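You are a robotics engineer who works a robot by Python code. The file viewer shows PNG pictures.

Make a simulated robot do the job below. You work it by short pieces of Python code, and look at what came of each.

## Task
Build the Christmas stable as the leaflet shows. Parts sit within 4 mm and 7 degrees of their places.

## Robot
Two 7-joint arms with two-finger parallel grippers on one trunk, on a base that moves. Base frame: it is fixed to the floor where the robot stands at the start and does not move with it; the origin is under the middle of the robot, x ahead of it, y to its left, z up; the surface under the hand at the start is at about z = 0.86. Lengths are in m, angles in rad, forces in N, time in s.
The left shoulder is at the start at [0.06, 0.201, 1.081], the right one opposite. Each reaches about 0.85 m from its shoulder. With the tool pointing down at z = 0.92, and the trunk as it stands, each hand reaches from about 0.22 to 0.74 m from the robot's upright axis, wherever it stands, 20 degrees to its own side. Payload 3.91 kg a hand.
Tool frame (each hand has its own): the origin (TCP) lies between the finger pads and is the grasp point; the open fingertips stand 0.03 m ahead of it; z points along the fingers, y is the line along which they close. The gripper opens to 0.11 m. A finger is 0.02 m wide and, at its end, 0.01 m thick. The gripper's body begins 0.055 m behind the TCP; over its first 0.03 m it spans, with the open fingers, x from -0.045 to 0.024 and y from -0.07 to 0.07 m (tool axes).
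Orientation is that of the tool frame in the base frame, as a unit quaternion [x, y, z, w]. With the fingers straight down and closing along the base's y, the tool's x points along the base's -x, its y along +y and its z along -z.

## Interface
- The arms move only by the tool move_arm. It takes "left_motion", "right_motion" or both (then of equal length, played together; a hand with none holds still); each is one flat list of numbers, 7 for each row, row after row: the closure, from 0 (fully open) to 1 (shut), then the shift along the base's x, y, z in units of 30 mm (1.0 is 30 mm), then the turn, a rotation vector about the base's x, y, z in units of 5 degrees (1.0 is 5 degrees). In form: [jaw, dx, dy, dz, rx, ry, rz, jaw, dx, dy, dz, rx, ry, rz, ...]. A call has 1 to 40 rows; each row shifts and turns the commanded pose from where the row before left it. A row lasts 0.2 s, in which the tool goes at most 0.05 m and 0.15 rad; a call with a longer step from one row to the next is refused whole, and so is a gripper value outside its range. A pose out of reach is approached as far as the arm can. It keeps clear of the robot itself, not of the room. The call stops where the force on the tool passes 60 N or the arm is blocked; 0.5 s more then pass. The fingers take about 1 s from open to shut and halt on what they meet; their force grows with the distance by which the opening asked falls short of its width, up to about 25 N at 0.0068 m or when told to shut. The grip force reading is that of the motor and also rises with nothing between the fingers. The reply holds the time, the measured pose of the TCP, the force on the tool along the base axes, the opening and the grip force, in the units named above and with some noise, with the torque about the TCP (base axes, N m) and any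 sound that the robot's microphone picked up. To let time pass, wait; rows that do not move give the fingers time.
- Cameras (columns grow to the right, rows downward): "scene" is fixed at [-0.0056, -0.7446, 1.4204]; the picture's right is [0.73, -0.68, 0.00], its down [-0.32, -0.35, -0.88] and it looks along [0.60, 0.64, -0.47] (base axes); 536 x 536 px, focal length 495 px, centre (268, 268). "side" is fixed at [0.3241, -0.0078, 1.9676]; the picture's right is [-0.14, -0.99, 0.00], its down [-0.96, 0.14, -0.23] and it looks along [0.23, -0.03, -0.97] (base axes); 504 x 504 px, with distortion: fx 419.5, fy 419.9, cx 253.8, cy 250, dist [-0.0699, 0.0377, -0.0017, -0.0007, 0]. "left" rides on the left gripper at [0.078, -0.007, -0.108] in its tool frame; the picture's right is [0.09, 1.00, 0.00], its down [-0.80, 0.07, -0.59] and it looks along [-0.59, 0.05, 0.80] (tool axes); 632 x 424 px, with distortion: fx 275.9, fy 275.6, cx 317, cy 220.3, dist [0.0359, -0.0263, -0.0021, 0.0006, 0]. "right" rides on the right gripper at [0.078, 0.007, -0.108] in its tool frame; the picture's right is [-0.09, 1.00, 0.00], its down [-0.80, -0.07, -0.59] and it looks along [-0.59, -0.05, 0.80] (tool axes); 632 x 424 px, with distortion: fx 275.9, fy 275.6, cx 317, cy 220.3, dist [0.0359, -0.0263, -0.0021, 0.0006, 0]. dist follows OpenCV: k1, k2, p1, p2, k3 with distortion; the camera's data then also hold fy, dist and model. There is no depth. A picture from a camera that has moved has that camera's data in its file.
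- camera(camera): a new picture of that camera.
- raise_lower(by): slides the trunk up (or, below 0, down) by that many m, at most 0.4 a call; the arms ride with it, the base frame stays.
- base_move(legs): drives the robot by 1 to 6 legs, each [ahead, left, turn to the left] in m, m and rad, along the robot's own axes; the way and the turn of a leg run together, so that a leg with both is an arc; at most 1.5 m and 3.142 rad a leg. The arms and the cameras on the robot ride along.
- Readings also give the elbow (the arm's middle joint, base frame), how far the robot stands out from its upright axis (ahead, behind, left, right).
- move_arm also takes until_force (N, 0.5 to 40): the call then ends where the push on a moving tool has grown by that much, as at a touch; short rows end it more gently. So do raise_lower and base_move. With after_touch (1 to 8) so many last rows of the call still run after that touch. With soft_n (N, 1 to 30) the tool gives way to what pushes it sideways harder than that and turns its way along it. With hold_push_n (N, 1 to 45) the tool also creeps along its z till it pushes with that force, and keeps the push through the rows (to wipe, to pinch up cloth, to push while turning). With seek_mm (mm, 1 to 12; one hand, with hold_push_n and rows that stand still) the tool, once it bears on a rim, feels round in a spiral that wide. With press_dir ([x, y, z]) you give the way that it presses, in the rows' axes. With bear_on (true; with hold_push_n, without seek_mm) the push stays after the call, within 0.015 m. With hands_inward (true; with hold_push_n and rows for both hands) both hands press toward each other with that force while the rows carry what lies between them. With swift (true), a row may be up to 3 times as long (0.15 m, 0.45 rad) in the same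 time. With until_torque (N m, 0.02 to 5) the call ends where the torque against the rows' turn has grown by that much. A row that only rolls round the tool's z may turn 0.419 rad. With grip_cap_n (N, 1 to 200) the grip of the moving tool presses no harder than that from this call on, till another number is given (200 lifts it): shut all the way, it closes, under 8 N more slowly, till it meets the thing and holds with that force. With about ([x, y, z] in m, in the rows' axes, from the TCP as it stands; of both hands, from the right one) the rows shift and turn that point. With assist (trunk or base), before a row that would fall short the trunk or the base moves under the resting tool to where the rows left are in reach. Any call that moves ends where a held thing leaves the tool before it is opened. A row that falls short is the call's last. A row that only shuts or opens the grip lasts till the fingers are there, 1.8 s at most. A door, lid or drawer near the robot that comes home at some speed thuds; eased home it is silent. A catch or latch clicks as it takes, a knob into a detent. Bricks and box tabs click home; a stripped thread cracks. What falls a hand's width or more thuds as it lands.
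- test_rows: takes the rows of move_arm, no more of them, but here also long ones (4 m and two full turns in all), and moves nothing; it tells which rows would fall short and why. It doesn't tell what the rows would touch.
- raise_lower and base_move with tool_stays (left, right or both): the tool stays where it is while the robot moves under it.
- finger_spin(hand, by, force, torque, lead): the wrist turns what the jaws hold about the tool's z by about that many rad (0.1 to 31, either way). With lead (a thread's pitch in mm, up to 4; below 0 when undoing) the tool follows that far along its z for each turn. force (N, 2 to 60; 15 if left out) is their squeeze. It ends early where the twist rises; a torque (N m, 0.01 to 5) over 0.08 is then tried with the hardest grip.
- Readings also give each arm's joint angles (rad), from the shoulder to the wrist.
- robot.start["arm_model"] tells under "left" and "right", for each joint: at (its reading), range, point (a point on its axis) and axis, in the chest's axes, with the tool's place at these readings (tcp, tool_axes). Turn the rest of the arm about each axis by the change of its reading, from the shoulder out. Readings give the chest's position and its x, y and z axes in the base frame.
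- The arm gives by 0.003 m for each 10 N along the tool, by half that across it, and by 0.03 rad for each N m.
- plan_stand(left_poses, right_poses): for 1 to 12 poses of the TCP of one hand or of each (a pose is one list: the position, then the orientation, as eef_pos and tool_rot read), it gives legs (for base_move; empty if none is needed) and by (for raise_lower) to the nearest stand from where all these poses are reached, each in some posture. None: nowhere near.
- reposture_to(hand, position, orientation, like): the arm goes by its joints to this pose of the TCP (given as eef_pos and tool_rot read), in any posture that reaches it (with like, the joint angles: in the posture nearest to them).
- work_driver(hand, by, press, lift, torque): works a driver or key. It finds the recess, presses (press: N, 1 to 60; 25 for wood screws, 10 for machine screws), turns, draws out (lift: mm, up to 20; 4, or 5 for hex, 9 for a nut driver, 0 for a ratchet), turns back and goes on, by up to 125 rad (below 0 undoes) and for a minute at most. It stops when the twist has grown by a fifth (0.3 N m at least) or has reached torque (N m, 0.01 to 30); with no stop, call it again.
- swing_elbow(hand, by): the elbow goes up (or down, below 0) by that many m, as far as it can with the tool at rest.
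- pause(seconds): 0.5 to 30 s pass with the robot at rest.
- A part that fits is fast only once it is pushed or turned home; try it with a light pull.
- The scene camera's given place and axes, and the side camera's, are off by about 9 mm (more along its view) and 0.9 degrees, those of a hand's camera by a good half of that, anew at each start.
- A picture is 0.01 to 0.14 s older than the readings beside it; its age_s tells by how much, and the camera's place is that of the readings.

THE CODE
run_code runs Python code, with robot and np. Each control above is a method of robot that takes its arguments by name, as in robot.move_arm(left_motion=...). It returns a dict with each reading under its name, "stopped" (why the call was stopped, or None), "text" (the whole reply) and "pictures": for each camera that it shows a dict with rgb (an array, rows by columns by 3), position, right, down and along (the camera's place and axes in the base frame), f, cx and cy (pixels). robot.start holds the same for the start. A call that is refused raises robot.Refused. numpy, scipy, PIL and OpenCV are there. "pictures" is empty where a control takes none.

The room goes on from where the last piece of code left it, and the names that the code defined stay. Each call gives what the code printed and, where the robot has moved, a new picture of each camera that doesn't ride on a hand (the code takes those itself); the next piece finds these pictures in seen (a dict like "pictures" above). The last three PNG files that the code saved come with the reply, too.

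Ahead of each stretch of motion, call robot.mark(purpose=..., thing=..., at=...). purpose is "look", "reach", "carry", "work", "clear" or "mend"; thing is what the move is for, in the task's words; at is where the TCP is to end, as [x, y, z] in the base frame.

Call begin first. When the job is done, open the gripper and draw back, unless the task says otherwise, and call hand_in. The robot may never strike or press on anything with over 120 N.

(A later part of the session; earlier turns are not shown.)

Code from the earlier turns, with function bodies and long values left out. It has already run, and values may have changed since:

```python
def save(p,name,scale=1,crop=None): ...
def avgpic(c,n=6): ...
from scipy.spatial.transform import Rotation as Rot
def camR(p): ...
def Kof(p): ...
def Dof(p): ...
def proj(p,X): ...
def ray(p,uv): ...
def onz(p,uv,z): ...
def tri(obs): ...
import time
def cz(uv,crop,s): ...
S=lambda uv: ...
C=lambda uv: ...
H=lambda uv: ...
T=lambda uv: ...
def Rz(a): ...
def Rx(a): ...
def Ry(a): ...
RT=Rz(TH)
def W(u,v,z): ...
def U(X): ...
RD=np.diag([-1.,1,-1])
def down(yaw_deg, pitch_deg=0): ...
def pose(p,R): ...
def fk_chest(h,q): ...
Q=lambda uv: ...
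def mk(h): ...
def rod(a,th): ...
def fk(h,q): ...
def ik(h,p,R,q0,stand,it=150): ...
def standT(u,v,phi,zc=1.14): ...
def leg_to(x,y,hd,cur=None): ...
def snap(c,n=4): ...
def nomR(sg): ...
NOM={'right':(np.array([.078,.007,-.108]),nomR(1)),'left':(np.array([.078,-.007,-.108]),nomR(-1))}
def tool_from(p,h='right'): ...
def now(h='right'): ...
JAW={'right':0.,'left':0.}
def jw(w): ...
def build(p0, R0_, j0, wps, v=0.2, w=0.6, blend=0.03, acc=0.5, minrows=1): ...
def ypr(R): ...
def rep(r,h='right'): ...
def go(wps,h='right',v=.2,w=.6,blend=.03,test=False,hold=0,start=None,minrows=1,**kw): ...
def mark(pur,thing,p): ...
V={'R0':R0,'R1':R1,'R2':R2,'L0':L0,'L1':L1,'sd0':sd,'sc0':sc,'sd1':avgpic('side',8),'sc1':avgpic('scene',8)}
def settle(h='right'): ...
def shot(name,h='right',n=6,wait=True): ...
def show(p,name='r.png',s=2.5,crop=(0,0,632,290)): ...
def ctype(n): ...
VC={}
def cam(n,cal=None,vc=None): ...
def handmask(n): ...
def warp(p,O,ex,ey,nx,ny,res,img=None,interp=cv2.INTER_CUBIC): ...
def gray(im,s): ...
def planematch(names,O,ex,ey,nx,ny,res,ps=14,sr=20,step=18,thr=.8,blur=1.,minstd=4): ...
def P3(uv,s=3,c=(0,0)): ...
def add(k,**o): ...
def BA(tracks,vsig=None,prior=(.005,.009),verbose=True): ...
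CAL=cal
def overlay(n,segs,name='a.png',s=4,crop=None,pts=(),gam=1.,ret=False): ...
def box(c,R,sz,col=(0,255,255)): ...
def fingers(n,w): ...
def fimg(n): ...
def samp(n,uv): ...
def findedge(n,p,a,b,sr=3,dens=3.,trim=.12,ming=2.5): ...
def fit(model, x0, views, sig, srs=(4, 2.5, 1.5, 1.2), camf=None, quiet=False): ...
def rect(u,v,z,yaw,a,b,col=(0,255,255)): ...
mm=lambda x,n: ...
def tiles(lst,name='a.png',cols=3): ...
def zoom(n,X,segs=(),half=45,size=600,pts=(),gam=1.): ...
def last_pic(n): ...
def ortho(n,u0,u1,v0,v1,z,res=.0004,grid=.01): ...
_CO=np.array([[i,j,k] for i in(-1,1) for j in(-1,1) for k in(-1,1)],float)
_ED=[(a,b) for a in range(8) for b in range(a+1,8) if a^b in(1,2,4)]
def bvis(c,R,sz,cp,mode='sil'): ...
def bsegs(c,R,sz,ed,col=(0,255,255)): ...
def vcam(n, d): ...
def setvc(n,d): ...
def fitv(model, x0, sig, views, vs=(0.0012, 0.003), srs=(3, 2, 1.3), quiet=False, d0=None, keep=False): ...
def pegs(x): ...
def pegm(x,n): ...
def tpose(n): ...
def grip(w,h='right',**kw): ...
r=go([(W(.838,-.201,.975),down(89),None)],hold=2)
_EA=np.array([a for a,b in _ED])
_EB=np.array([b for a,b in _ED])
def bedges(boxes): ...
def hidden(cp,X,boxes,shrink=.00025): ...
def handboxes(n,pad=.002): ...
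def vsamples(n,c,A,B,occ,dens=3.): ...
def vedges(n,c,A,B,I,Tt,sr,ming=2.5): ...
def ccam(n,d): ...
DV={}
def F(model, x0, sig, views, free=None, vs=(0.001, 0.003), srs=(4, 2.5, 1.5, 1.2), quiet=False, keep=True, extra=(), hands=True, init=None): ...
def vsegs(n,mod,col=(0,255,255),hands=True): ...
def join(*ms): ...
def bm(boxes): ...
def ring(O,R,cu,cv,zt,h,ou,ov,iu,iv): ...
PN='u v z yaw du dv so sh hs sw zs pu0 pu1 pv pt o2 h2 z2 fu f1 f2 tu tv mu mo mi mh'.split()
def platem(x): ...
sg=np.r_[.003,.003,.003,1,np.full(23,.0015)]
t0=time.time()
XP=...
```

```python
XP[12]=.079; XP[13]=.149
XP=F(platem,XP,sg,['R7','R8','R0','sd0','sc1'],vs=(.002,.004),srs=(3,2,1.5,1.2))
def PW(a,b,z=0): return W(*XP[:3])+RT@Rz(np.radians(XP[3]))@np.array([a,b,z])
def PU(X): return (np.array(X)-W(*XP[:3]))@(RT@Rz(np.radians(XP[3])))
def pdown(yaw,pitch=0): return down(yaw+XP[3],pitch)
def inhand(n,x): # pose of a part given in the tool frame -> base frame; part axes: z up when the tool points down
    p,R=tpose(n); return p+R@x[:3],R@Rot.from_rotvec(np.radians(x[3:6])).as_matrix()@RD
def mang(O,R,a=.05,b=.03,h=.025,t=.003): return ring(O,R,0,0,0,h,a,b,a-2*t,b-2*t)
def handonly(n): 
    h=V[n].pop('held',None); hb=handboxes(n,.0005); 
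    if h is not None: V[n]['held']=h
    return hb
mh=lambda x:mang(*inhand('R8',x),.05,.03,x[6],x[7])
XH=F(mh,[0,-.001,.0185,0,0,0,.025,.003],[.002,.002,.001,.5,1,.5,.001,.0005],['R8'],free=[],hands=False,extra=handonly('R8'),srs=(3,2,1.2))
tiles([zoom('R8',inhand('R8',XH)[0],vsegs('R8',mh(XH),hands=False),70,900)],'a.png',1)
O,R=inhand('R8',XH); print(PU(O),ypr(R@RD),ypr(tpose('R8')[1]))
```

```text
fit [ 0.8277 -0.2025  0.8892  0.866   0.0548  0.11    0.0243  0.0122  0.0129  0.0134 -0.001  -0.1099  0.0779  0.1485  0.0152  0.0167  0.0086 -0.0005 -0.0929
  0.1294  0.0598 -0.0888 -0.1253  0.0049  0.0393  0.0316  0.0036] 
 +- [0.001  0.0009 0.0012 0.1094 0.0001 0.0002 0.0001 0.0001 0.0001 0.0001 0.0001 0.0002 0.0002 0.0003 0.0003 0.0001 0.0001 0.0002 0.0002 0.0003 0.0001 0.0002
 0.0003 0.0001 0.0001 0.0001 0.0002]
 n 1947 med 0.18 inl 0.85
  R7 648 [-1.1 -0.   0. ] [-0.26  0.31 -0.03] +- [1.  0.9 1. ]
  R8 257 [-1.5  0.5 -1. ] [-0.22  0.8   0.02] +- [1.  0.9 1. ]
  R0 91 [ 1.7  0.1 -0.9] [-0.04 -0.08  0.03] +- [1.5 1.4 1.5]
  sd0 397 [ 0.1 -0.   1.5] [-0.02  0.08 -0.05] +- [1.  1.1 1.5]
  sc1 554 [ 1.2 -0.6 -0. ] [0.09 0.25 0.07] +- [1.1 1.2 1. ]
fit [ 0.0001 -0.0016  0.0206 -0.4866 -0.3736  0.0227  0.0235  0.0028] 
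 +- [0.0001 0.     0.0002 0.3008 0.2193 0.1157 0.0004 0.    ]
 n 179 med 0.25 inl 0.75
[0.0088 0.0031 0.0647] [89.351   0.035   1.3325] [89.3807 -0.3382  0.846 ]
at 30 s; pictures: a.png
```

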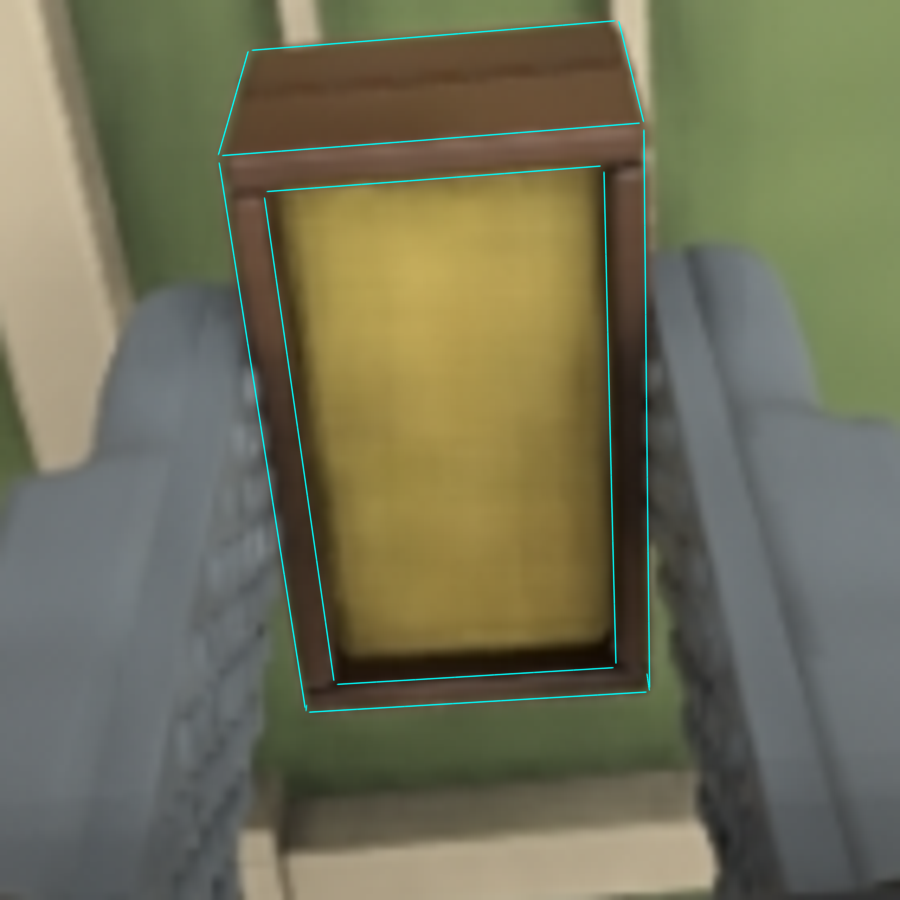

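```python
CAL['R'][:3]+=NOM['right'][1].T@np.array([0,.0015,0])
for n in list(VC): VC.pop(n)
DV.clear()
XP=F(platem,XP,sg,['R7','R8','R0','sd0','sc1'],vs=(.0015,.003),srs=(3,2,1.5,1.2))
XH=F(mh,[0,0,.0205,0,0,0,.0235,.003],[.002,.002,.001,.3,1,.5,.001,.0005],['R8'],free=[],hands=False,extra=handonly('R8'),srs=(3,2,1.2))
def want(n,xh,Pt,Rt_,loc=(0,0,0),tilt=False):
    # tool pose that puts the held part's point loc at Pt with orientation Rt_
    p,R=tpose(n); O,Rp=inhand(n,xh); dR=Rt_@Rp.T
    if not tilt: dR=Rz(Rot.from_matrix(dR).as_rotvec()[2])
    q=O+Rp@np.array(loc); print('part off by',((PU(q)-PU(Pt))*1e3).round(1),'rot',np.degrees(U(Rot.from_matrix(Rp@Rt_.T).as_rotvec())).round(2))
    return Pt+dR@(p-q),dR@R
RP=lambda yaw=0:RT@Rz(np.radians(XP[3]+yaw))
p,R=want('R8',XH,PW(XP[23],0,-.013+.011),RP(90),(0,0,-XH[6]))
r=go([(p+[0,0,.02],R,None),(p,R,None)],v=.08,start=tpose('R8'),hold=2)
def held(n,boxes): V[n]['held']=boxes
last_pic('R9'); held('R9',V['R8']['held'])
def reg(n,extra=(),mod=None,srs=(5,3,2,1.2),vs=(.002,.004),prev=None):
    if prev and n not in DV: DV[n]=DV[prev].copy()
    F(lambda x:(mod or platem(XP)),[],[],[n],vs=vs,srs=srs,extra=extra)
reg('R9',prev='R8')
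p,R=want('R9',XH,PW(XP[23],0,-.013),RP(90),(0,0,-XH[6]))
overlay('R9',vsegs('R9',platem(XP)),s=3.5,crop=(80,0,600,270))
```

```text
fit [ 0.8272 -0.202   0.8895  0.8759  0.0548  0.1099  0.0243  0.0122  0.0133  0.0134 -0.001  -0.1097  0.0782  0.1487  0.0136  0.0167  0.0085 -0.0009 -0.0928
  0.1295  0.0598 -0.0887 -0.1255  0.0049  0.0393  0.0316  0.0039] 
 +- [0.0008 0.0007 0.0009 0.0841 0.0001 0.0002 0.0001 0.0001 0.0001 0.0001 0.0001 0.0002 0.0002 0.0002 0.0003 0.0001 0.0001 0.0002 0.0002 0.0002 0.0001 0.0002
 0.0002 0.0001 0.0001 0.0001 0.0002]
 n 1952 med 0.19 inl 0.83
  R7 641 [-1.  -1.   0.1] [-0.24  0.28 -0.01] +- [0.7 0.7 0.8]
  R8 256 [-0.8  1.  -0.9] [-0.19  0.56  0.  ] +- [0.8 0.7 0.8]
  R0 99 [ 0.9 -0.6  0.2] [-0.08 -0.07 -0.03] +- [1.  1.1 1. ]
  sd0 397 [0.1 0.2 0.7] [-0.04  0.07 -0.04] +- [0.8 0.8 1.2]
  sc1 559 [ 0.9  0.2 -0.1] [-0.01  0.14  0.04] +- [0.9 1.  0.8]
fit [-0.     -0.0001  0.0208 -0.246  -0.4253  0.0508  0.0236  0.0028] 
 +- [0.0001 0.     0.0002 0.2344 0.2204 0.1118 0.0004 0.    ]
 n 165 med 0.26 inl 0.78
part off by [ 3.3  3.3 42.7] rot [ 0.12  0.85 -1.57]
t 31.5 uvz [ 0.8339 -0.2019  0.9337] ypr [90.79 -0.18  0.14] F [-0.3  0.1 -0.2] T [ 0.01 -0.01 -0.04] w 0.0291 g 22.5 q [ 1.84  0.6   0.25  1.3  -0.14  0.91 -1.82] stop None right joints allow a turn about the tool's z of: [5.411, -1.571]
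 n 178 med 0.17 inl 0.93
  R9 178 [-1.9  1.2 -0.8] [-0.15  0.58  0.03] +- [0.1 0.1 0.1]
part off by [-0.6  1.1 12. ] rot [ 0.09  0.98 -0.11]
at 32 s; pictures: scene, side, a.png
```

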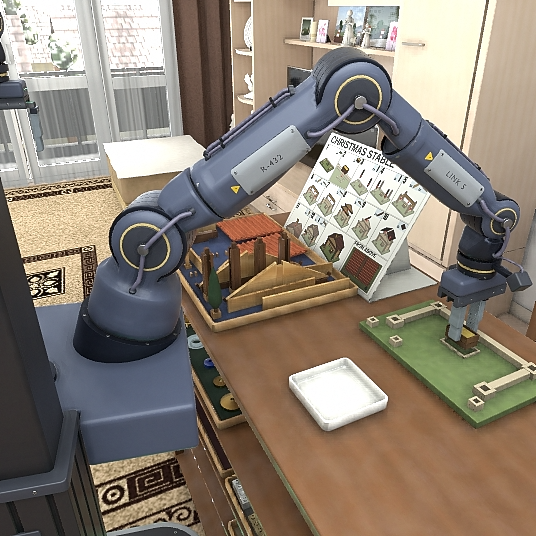

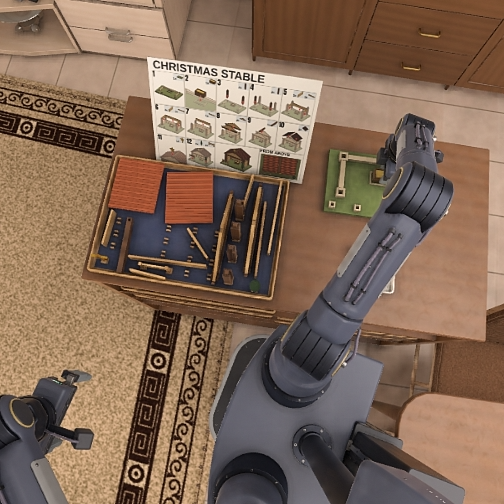

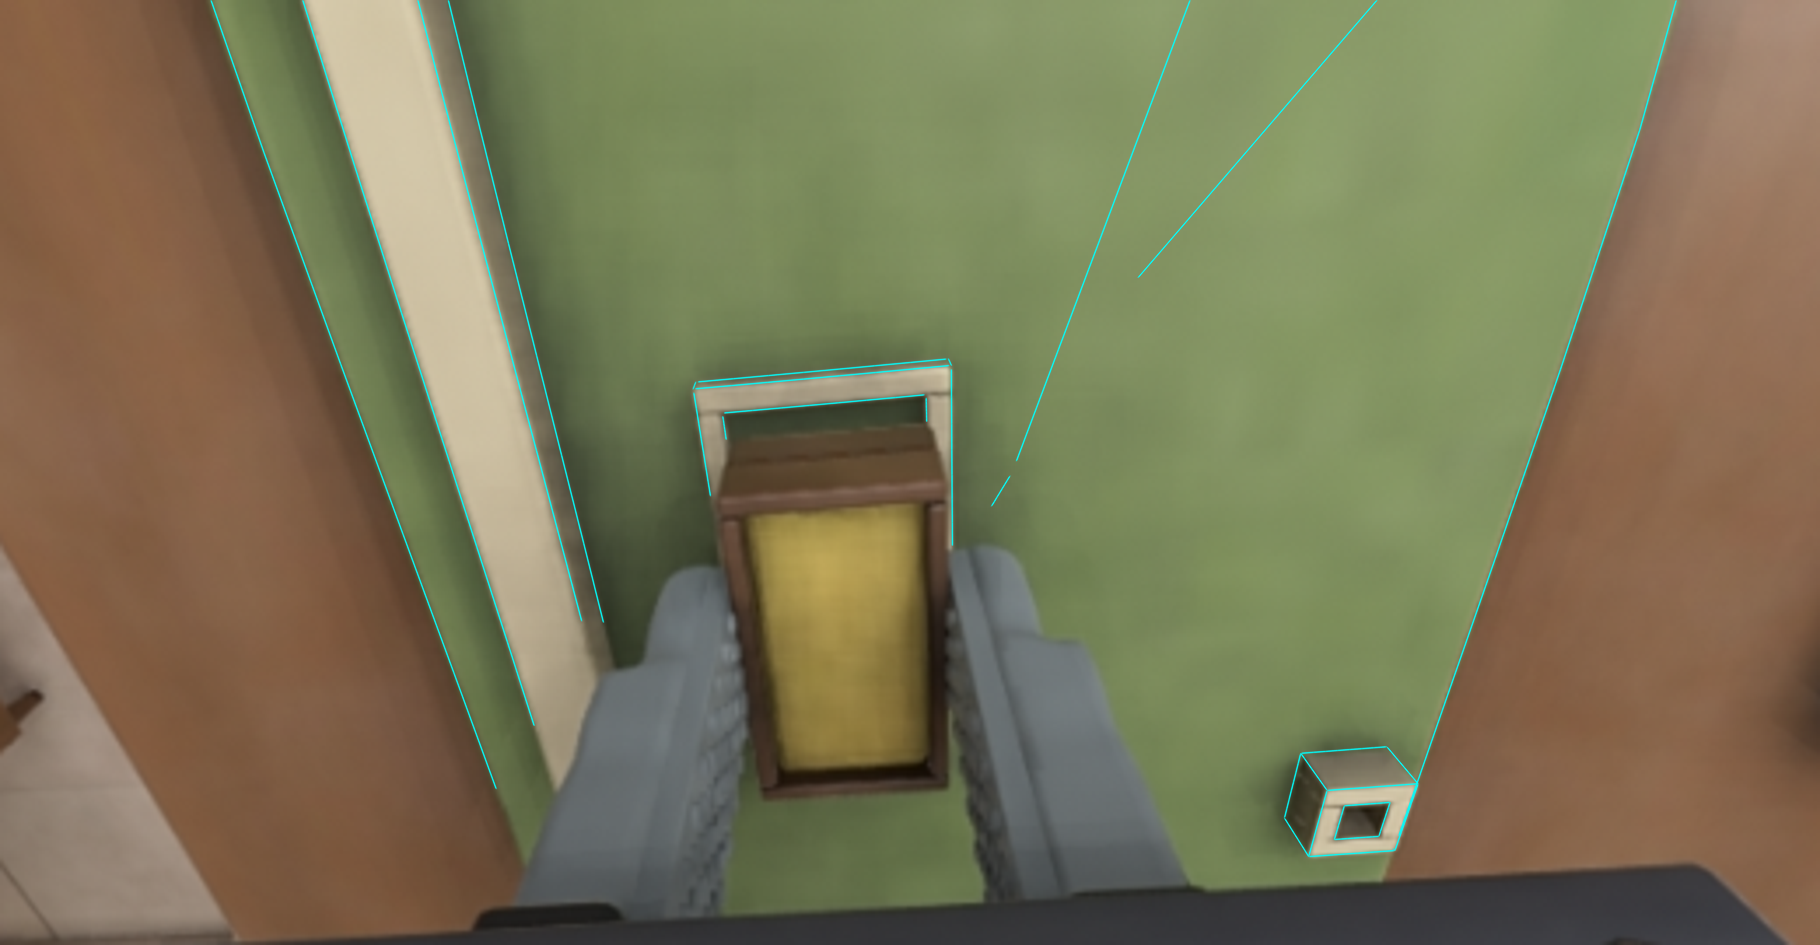

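```python
def vsegs(n,mod,col=(0,255,255),hands=True):
    A,B,occ=mod; c=cam(n); out=[]; occ=list(occ)+(handboxes(n,0) if hands else []); ts=np.linspace(0.01,.99,30)
    X=(A[:,None]+ts[None,:,None]*(B-A)[:,None]).reshape(-1,3); Xc=(X-c['position'])@camR(c)
    hid=(hidden(c['position'],X,occ)|(np.hypot(Xc[:,0],Xc[:,1])>1.5*Xc[:,2])).reshape(len(A),-1)
    for a,b,h in zip(A,B,hid):
        v=np.r_[0,~h,0].astype(int); s=np.where(np.diff(v)==1)[0]; e=np.where(np.diff(v)==-1)[0]-1
        out+=[(a+ts[i]*(b-a),a+ts[j]*(b-a),col) for i,j in zip(s,e) if j>i]
    return out
p=p+W(0,.0003,0)
r=go([(p+[0,0,.007],R,None),(p+[0,0,-.003],R,None)],v=.015,blend=.002,start=tpose('R9'),until_force=3)
last_pic('R10'); held('R10',V['R8']['held']); reg('R10',prev='R9')
_=want('R10',XH,PW(XP[23],0,-.013),RP(90),(0,0,-XH[6]))
overlay('R10',vsegs('R10',platem(XP)),s=5,crop=(180,80,500,270))
```

```text
t 33.4 uvz [ 0.833  -0.2039  0.9233] ypr [90.77 -0.2   0.29] F [-0.4 -0.  -0.3] T [ 0.02 -0.02  0.02] w 0.0291 g 21.7 q [ 1.84  0.62  0.25  1.3  -0.15  0.9  -1.82] stop stopped in row 7 (right hand): the force on the tool changed by as much as was asked; the commanded pose now lies on the row's line, as far along as the tool got right joints allow a turn about the tool's z of: [5.411, -1.571] | stopped in row 7 (right hand): the force on the tool changed by as much as was asked; the commanded pose now lies on the row's line, as far along as the tool got
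 n 139 med 0.14 inl 0.84
  R10 139 [-1.   2.2 -0.9] [-0.07  0.41  0.03] +- [0.1 0.1 0.1]
part off by [-0.7  0.2  1.4] rot [ 0.14  0.96 -0.13]
at 33 s; pictures: scene, side, a.png
```

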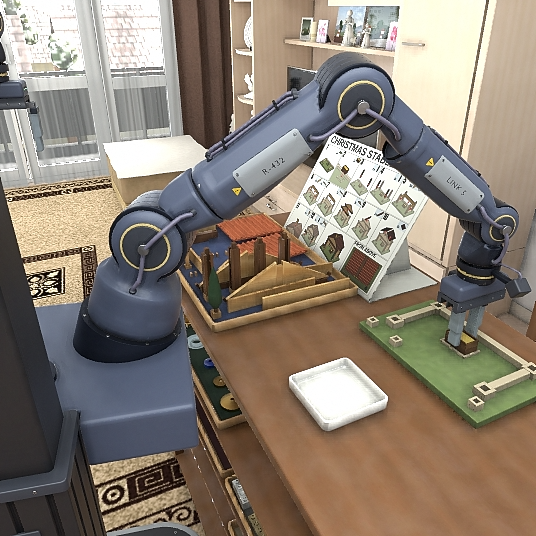

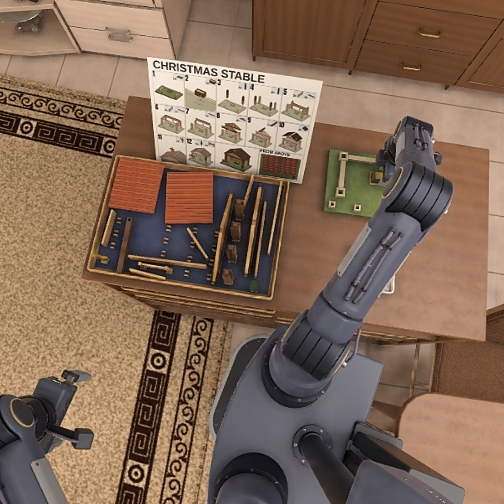

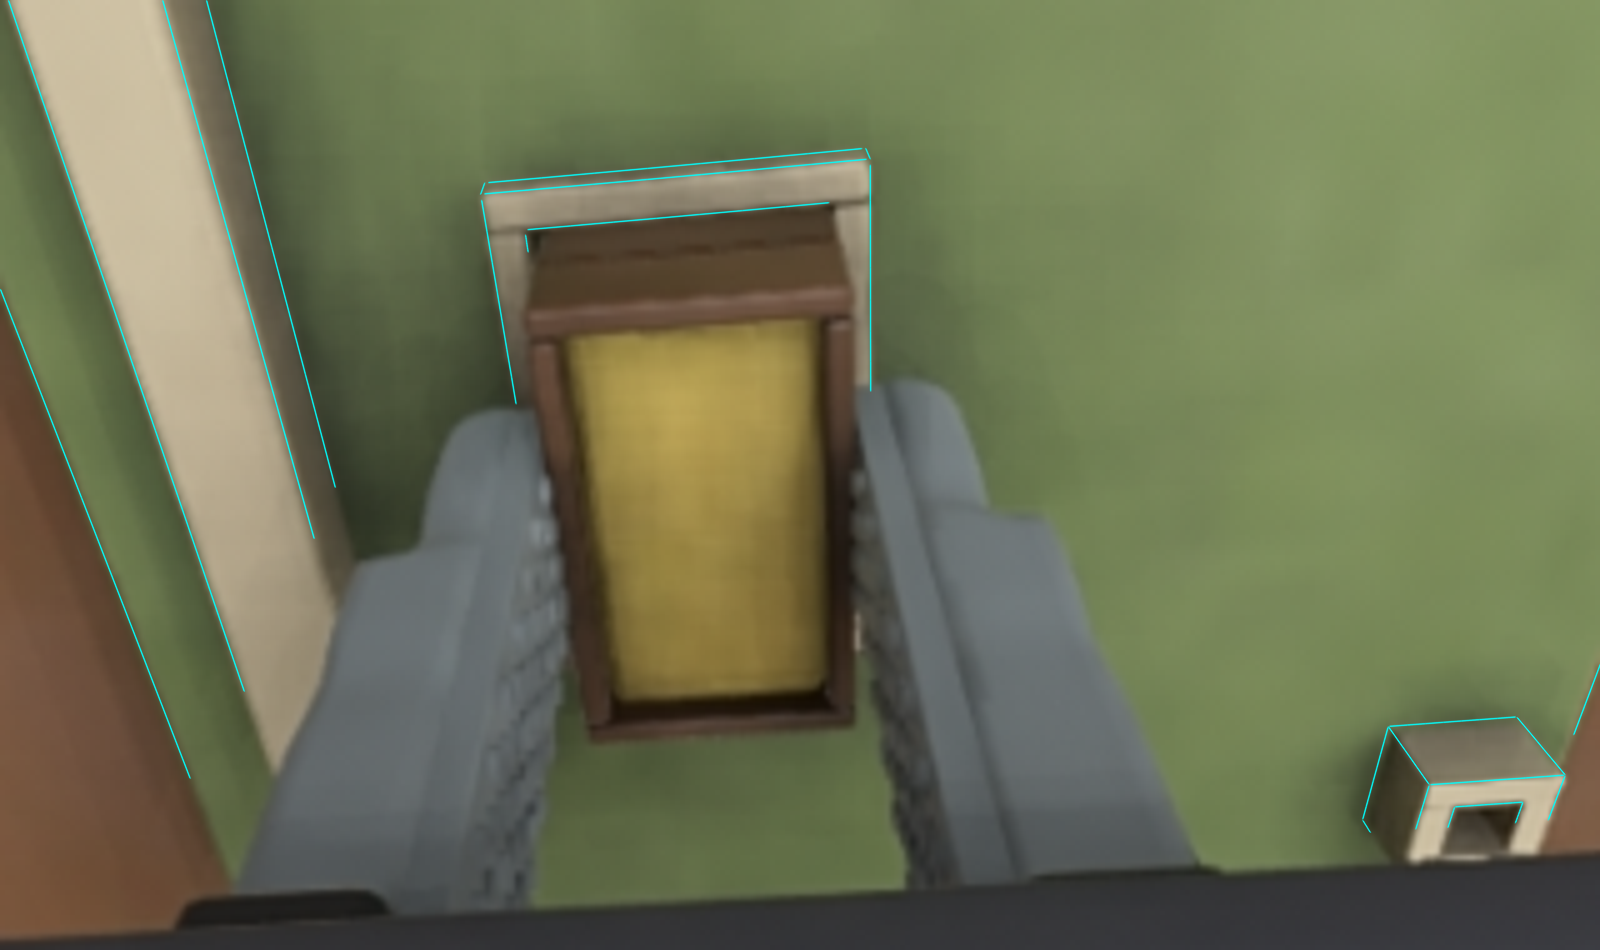

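```python
mark('clear','manger',now()[0]+[0,0,.08])
r=grip(.044)
p,R=now()
mark('reach','back post',W(.6,.165,.97))
r=go([(p+[0,0,.09],None,None),(W(.70,-.03,1.08),None,None),(W(.575,.15,1.075),down(90),None)],v=.25,blend=.05,hold=2)
last_pic('R11'); overlay('R11',[],'a.png',3,gam=.7)
V['sc2']=avgpic('scene'); save(V['sc2'],'b.png',6,(400,310,520,400))
```

```text
t 34.9 uvz [ 0.8331 -0.2044  0.9235] ypr [90.78 -0.23  0.35] F [-0.5 -0.3  0.4] T [-0.01  0.01  0.  ] w 0.044 g 0.1 q [ 1.84  0.62  0.25  1.29 -0.15  0.9  -1.82] stop None right joints allow a turn about the tool's z of: [5.411, -1.571]
t 38.5 uvz [0.5757 0.1504 1.0739] ypr [90.24 -0.03 -0.26] F [ 0.4 -0.9 -0.5] T [-0.    0.01 -0.01] w 0.044 g 0.1 q [ 1.43 -0.09  0.88  2.07 -0.28  0.96 -0.62] stop None right joints allow a turn about the tool's z of: [4.363, -2.443]
at 39 s; pictures: scene, side, a.png, b.png
```

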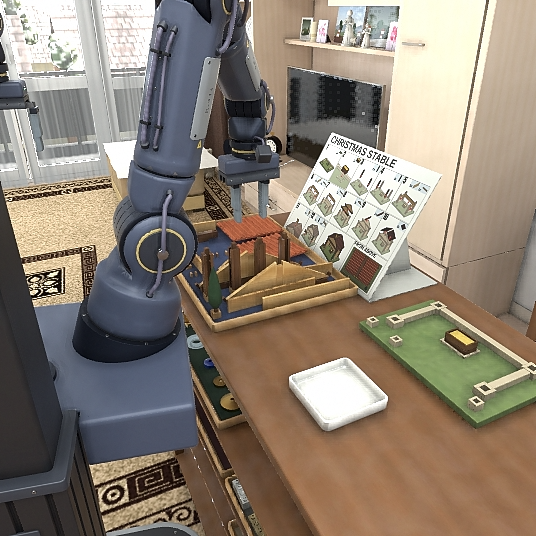

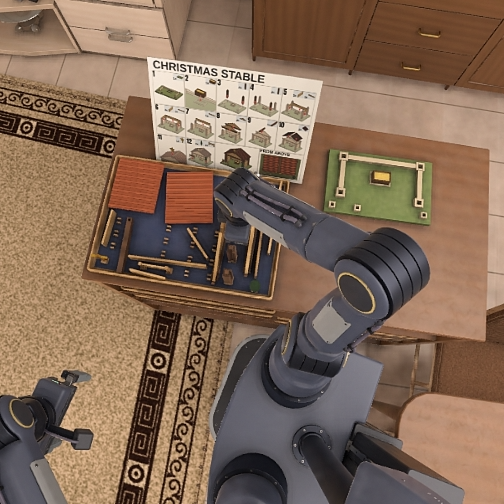

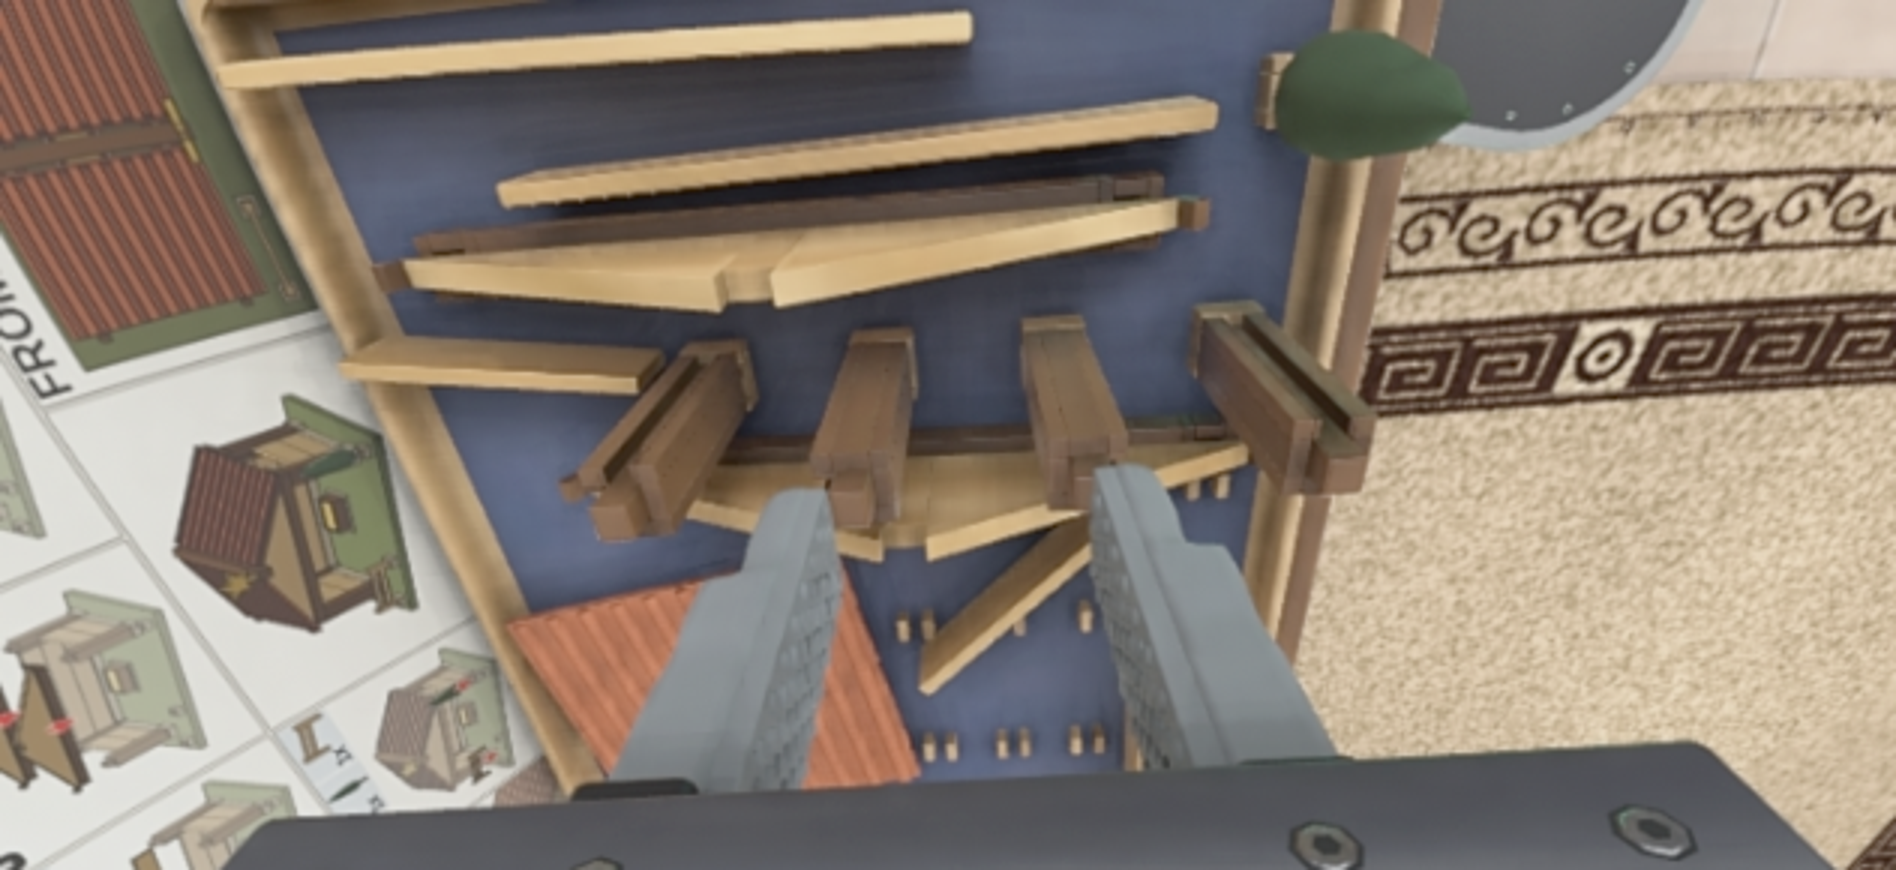

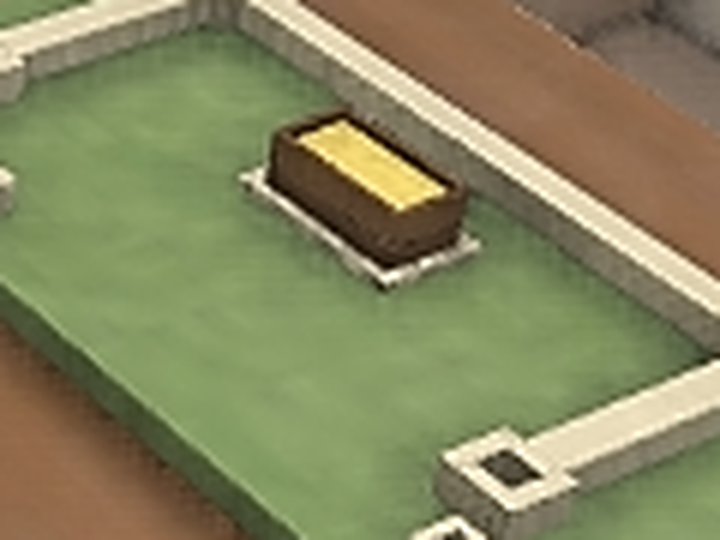

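```python
tiles([overlay('R11',[],s=6,crop=(175,90,470,190),gam=.6,ret=True),overlay('R3',[],s=6,crop=(0,0,295,170),gam=.6,ret=True)],'a.png',1)
tiles([overlay('sc1',[],s=10,crop=(190,225,305,305),gam=.6,ret=True),overlay('L0',[],s=6,crop=(215,130,310,285),gam=.6,ret=True)],'b.png',2)
print(U(tri([(cam('R11'),P3((615,524))),(cam('R3'),P3((270,448)))])[0]),U(tri([(cam('R11'),P3((851,513))),(cam('R3'),P3((122,156)))])[0]))
for uv in [(615,524),(851,513),(1096,497),(1336,475)]: print(U(onz(cam('R11'),P3(uv),.98)))
for uv in [(718,345),(882,330),(1053,319),(1230,305)]: print(U(onz(cam('R11'),P3(uv),.875)))
```

```text
[0.6643 0.1703 0.9872] [0.6048 0.1712 0.9878]
[0.6678 0.1737 0.98  ]
[0.606  0.1749 0.98  ]
[0.543  0.1753 0.98  ]
[0.4837 0.1742 0.98  ]
[0.661  0.1585 0.875 ]
[0.6031 0.1577 0.875 ]
[0.5441 0.1587 0.875 ]
[0.4843 0.1591 0.875 ]
at 39 s; pictures: none, as the robot has not moved
```

View /workdir/runs/start0/a.png

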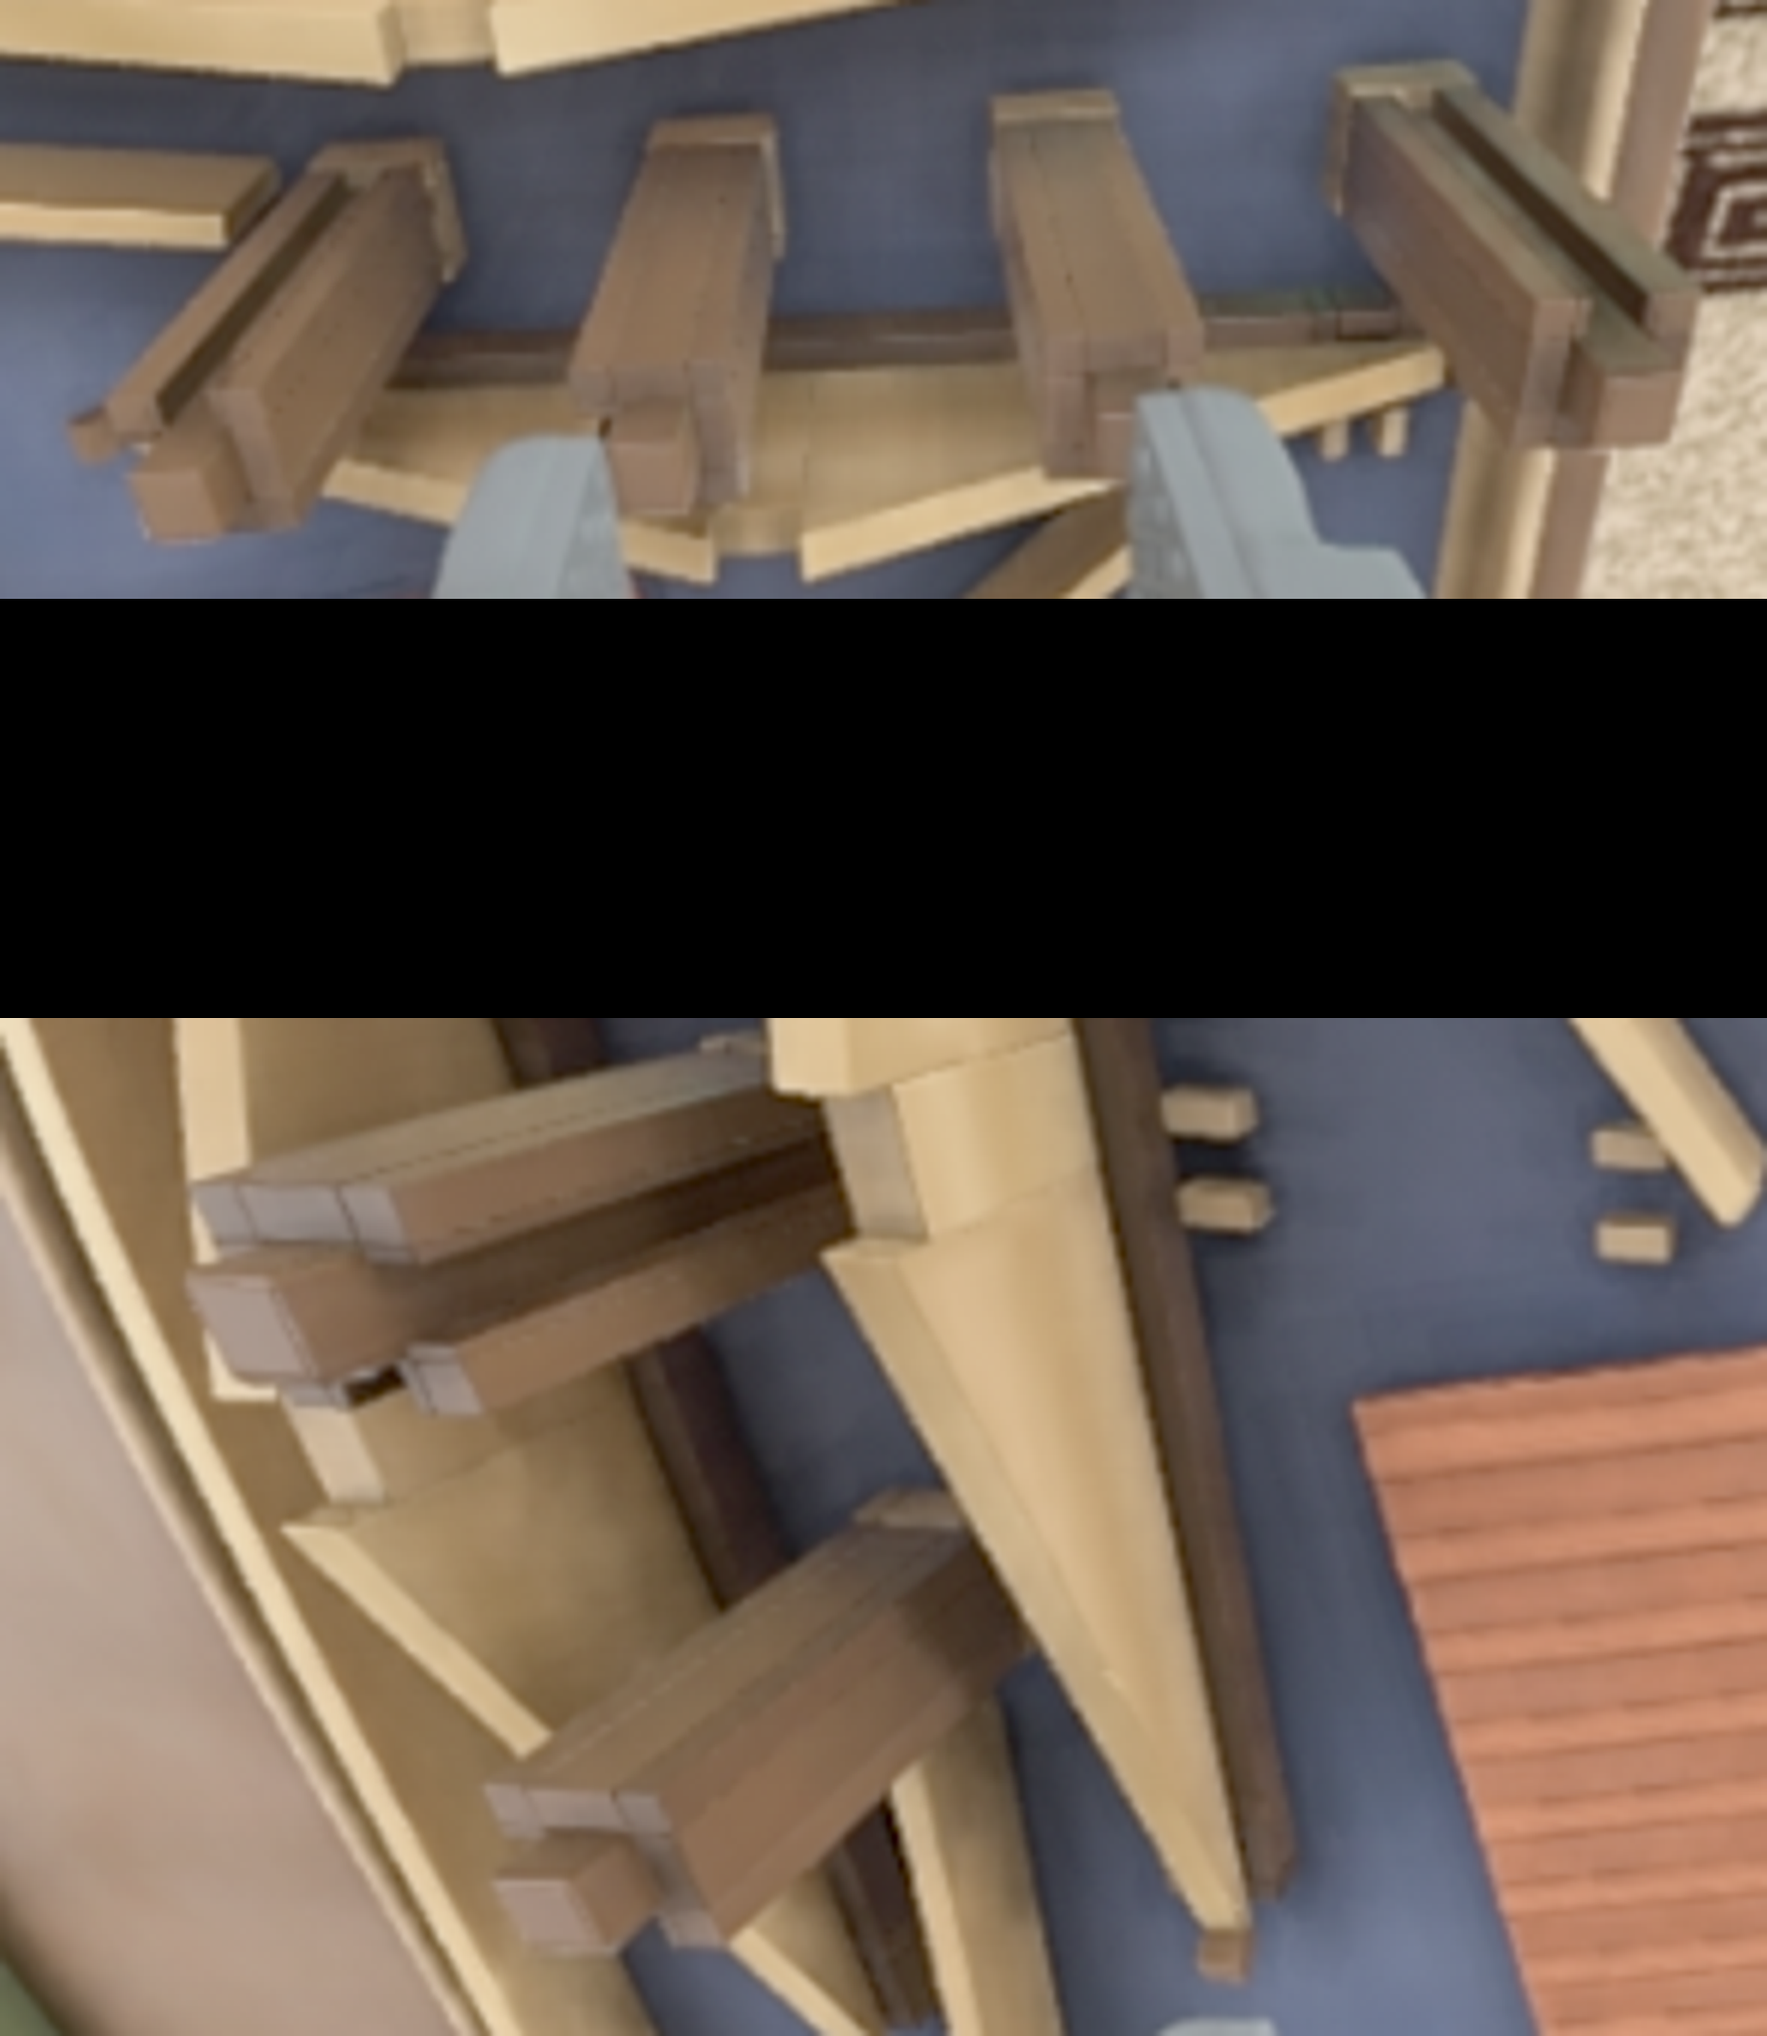

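View /workdir/runs/start0/b.png

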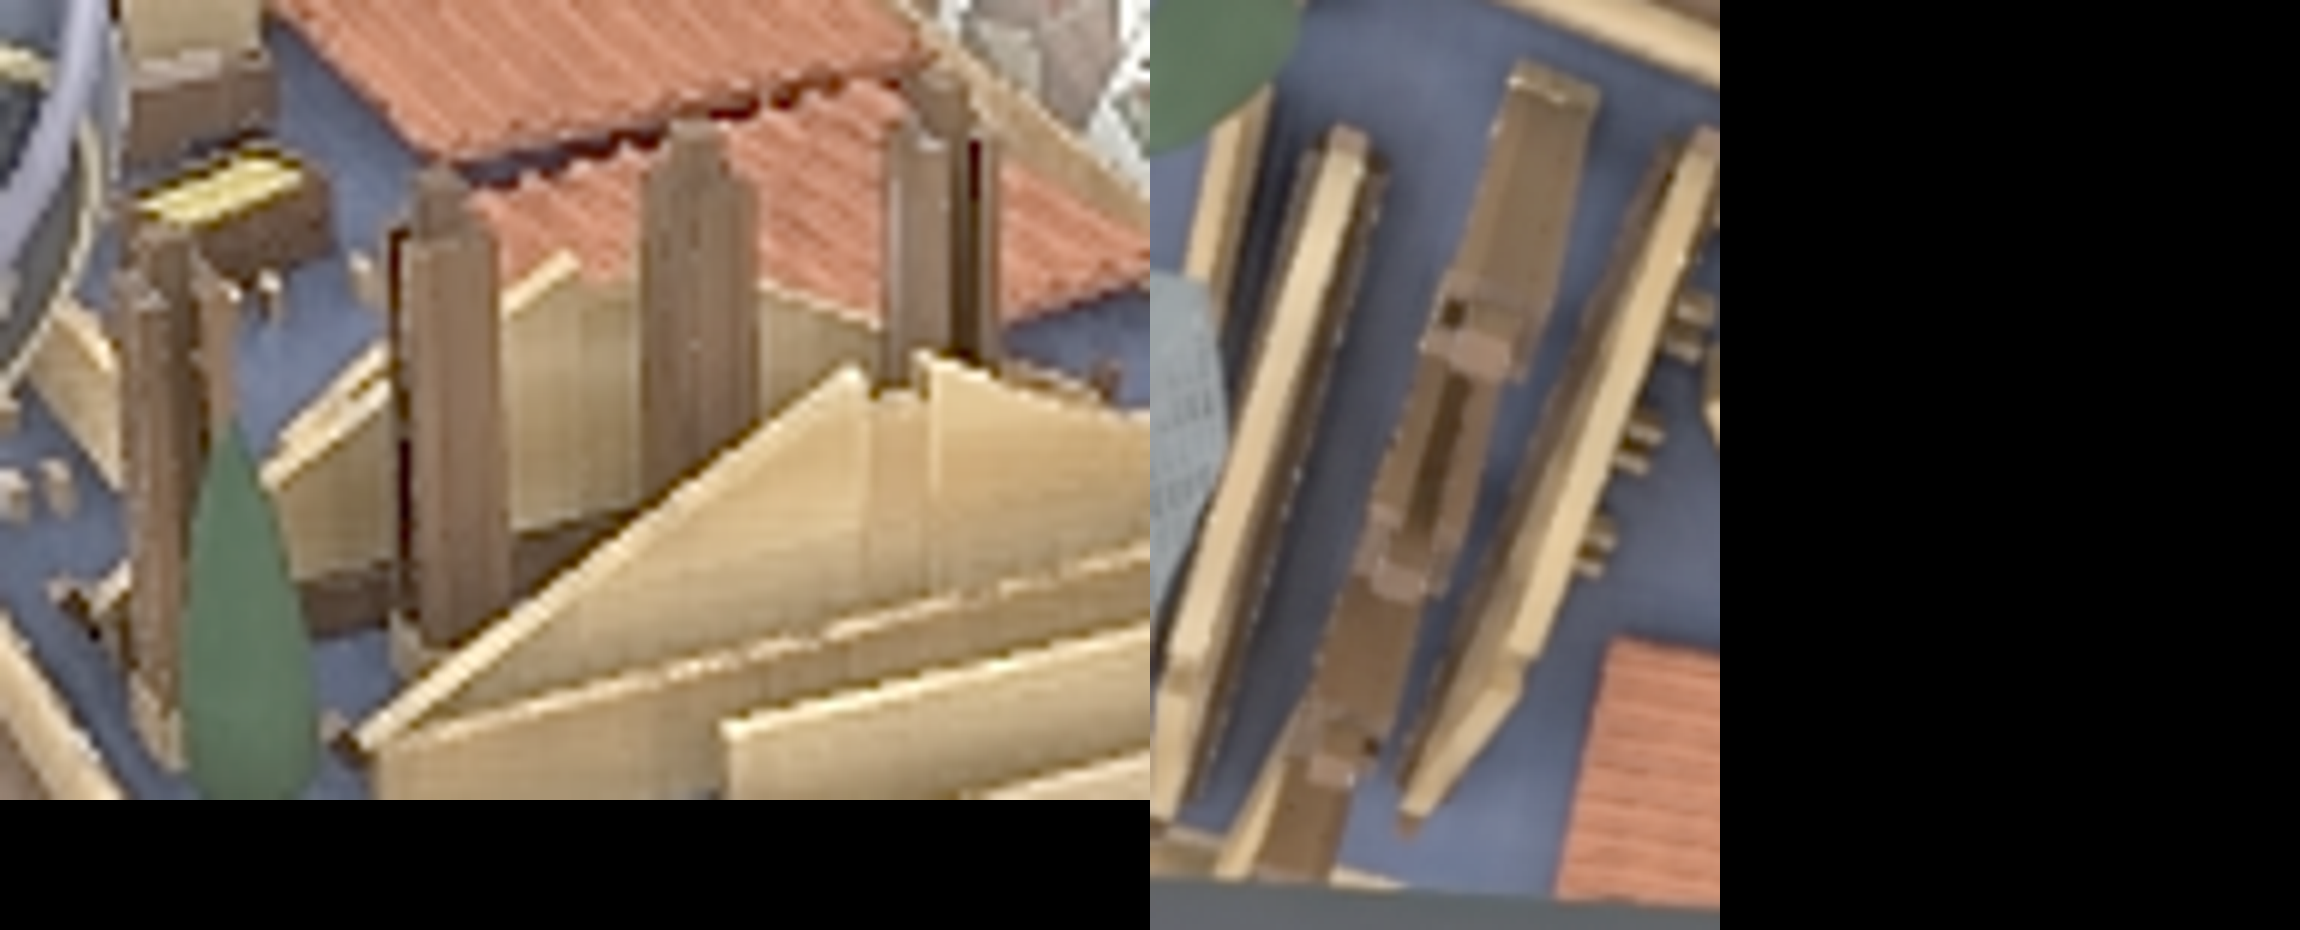

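```python
PD=dict(s=.022,L=.1,t=.011,th=.011,g=.008,d=.0055,tb=.011,hb=.011)
def postm(O,R,gr,D=None,low=False):
    # O: centre of the body's bottom; gr: groove directions as quarter turns (0:+x,1:+y,...)
    D=D or PD; s,L_,t,th,g,d=[D[k] for k in 's L t th g d'.split()]; h=s/2; poly=[]; occ=[]
    for k in range(4):
        Rk=Rz(k*np.pi/2); pts=[(h,-h)]+([(h,-g/2),(h-d,-g/2),(h-d,g/2),(h,g/2)] if k in gr else [])
        poly+=[Rk@[a,b,0] for a,b in pts]; w_=h-g/2
        occ.append((O+R@Rk@[h-w_/2,h-w_/2,L_/2],R,(w_,w_,L_)))
        if k not in gr: occ.append((O+R@Rk@[h-d/2,0,L_/2],R@Rk,(d,s,L_)))
    occ.append((O+R@[0,0,L_/2],R,(s-2*d,s-2*d,L_)))
    P=O+np.array(poly)@R.T; Pt=P+R[:,2]*L_; n=len(P); conv=[i for i in range(n) if max(abs(poly[i][0]),abs(poly[i][1]))>h-1e-5]
    A=np.r_[P,Pt,P[conv]];B=np.r_[np.roll(P,1,0),np.roll(Pt,1,0),Pt[conv]]
    tb=(O+R@[0,0,L_+th/2],R,(t,t,th)); a,b=bedges([tb]); k=[i for i,(a_,b_) in enumerate(_ED) if _CO[b_,2]>0]; ms=[(A,B,occ),(a[k],b[k],[tb])]
    if low: ms.append(bm([(O+R@[0,0,-D['hb']/2],R,(D['tb'],D['tb'],D['hb']))]))
    return join(*ms)
def TR3(yaw,a=0,b=0): return RT@Rot.from_rotvec(np.radians([a,b,0])).as_matrix()@Rz(np.radians(yaw))
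GR={4:(0,3),3:(0,1),2:(2,),1:(3,)}
def postsm(x,which=(1,2,3,4)):
    D=dict(PD,**dict(zip('s L t th g d'.split(),x[:6]))); zb,ho,hh,hv,hu,hp=x[6:12]; ms=[]
    for i in which:
        u,v,yaw,a,b=x[12+5*(i-1):17+5*(i-1)]; ms.append(postm(W(u,v,zb),TR3(yaw,a,b),GR[i],D))
    for i in range(4): ms.append(bm([(W(hu+hp*i,hv,zb-hh/2),RT,(ho,ho,hh))]))
    return join(*ms)
xs0=np.r_[.022,.1,.011,.011,.008,.0055,.876,.022,.012,.1695,.485,.0595,.485,.17,0,0,0,.5445,.17,0,0,0,.604,.17,0,0,0,.6635,.17,0,0,0]
ss=np.r_[.001,.003,.001,.002,.001,.001,.002,.002,.002,.002,.002,.001,np.tile([.002,.002,2,.7,.7],4)]
GAB=[(W(.595,.205,.89),RT,(.22,.008,.055)),(W(.595,.205,.92),RT,(.1,.008,.06))]
XS=F(postsm,xs0,ss,['R11','R3'],extra=GAB,srs=(4,3,2,1.5,1.2),vs=(.0012,.003))
tiles([overlay('R11',vsegs('R11',postsm(XS)),s=6,crop=(175,90,470,190),gam=.6,ret=True),overlay('R3',vsegs('R3',postsm(XS)),s=6,crop=(0,0,295,170),gam=.6,ret=True)],'a.png',1) if 0 else None
overlay('R11',vsegs('R11',postsm(XS)),'a.png',s=6,crop=(175,90,470,190),gam=.6); overlay('R3',vsegs('R3',postsm(XS)),'b.png',s=6,crop=(0,0,200,170),gam=.6)
```

```text
fit [ 0.0197  0.1062  0.0092  0.0115  0.0068  0.0042  0.8725  0.0222  0.0007  0.1709  0.4856  0.0594  0.4851  0.1721 -0.0139  0.7931  0.4567  0.5457  0.1697
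 -0.2864 -0.3325 -0.1401  0.604   0.1695 -0.5126 -0.4249  0.2688  0.6628  0.1699 -0.0883 -0.1774  0.4868] 
 +- [0.0001 0.0009 0.0001 0.0001 0.0001 0.0002 0.0014 0.0003 0.0004 0.0007 0.0008 0.0003 0.0008 0.0007 0.3509 0.2013 0.2159 0.0007 0.0007 0.4918 0.2143 0.1665
 0.0007 0.0007 0.1987 0.1704 0.1178 0.0008 0.0007 0.3761 0.1499 0.1353]
 n 829 med 0.2 inl 0.82
  R11 530 [-0.4  0.7  0.5] [ 0.24 -0.27  0.19] +- [0.7 0.8 0.8]
  R3 299 [-0.1 -1.6  0.8] [-0.33  0.18  0.01] +- [0.7 0.9 0.9]
at 39 s; pictures: a.png, b.png
```

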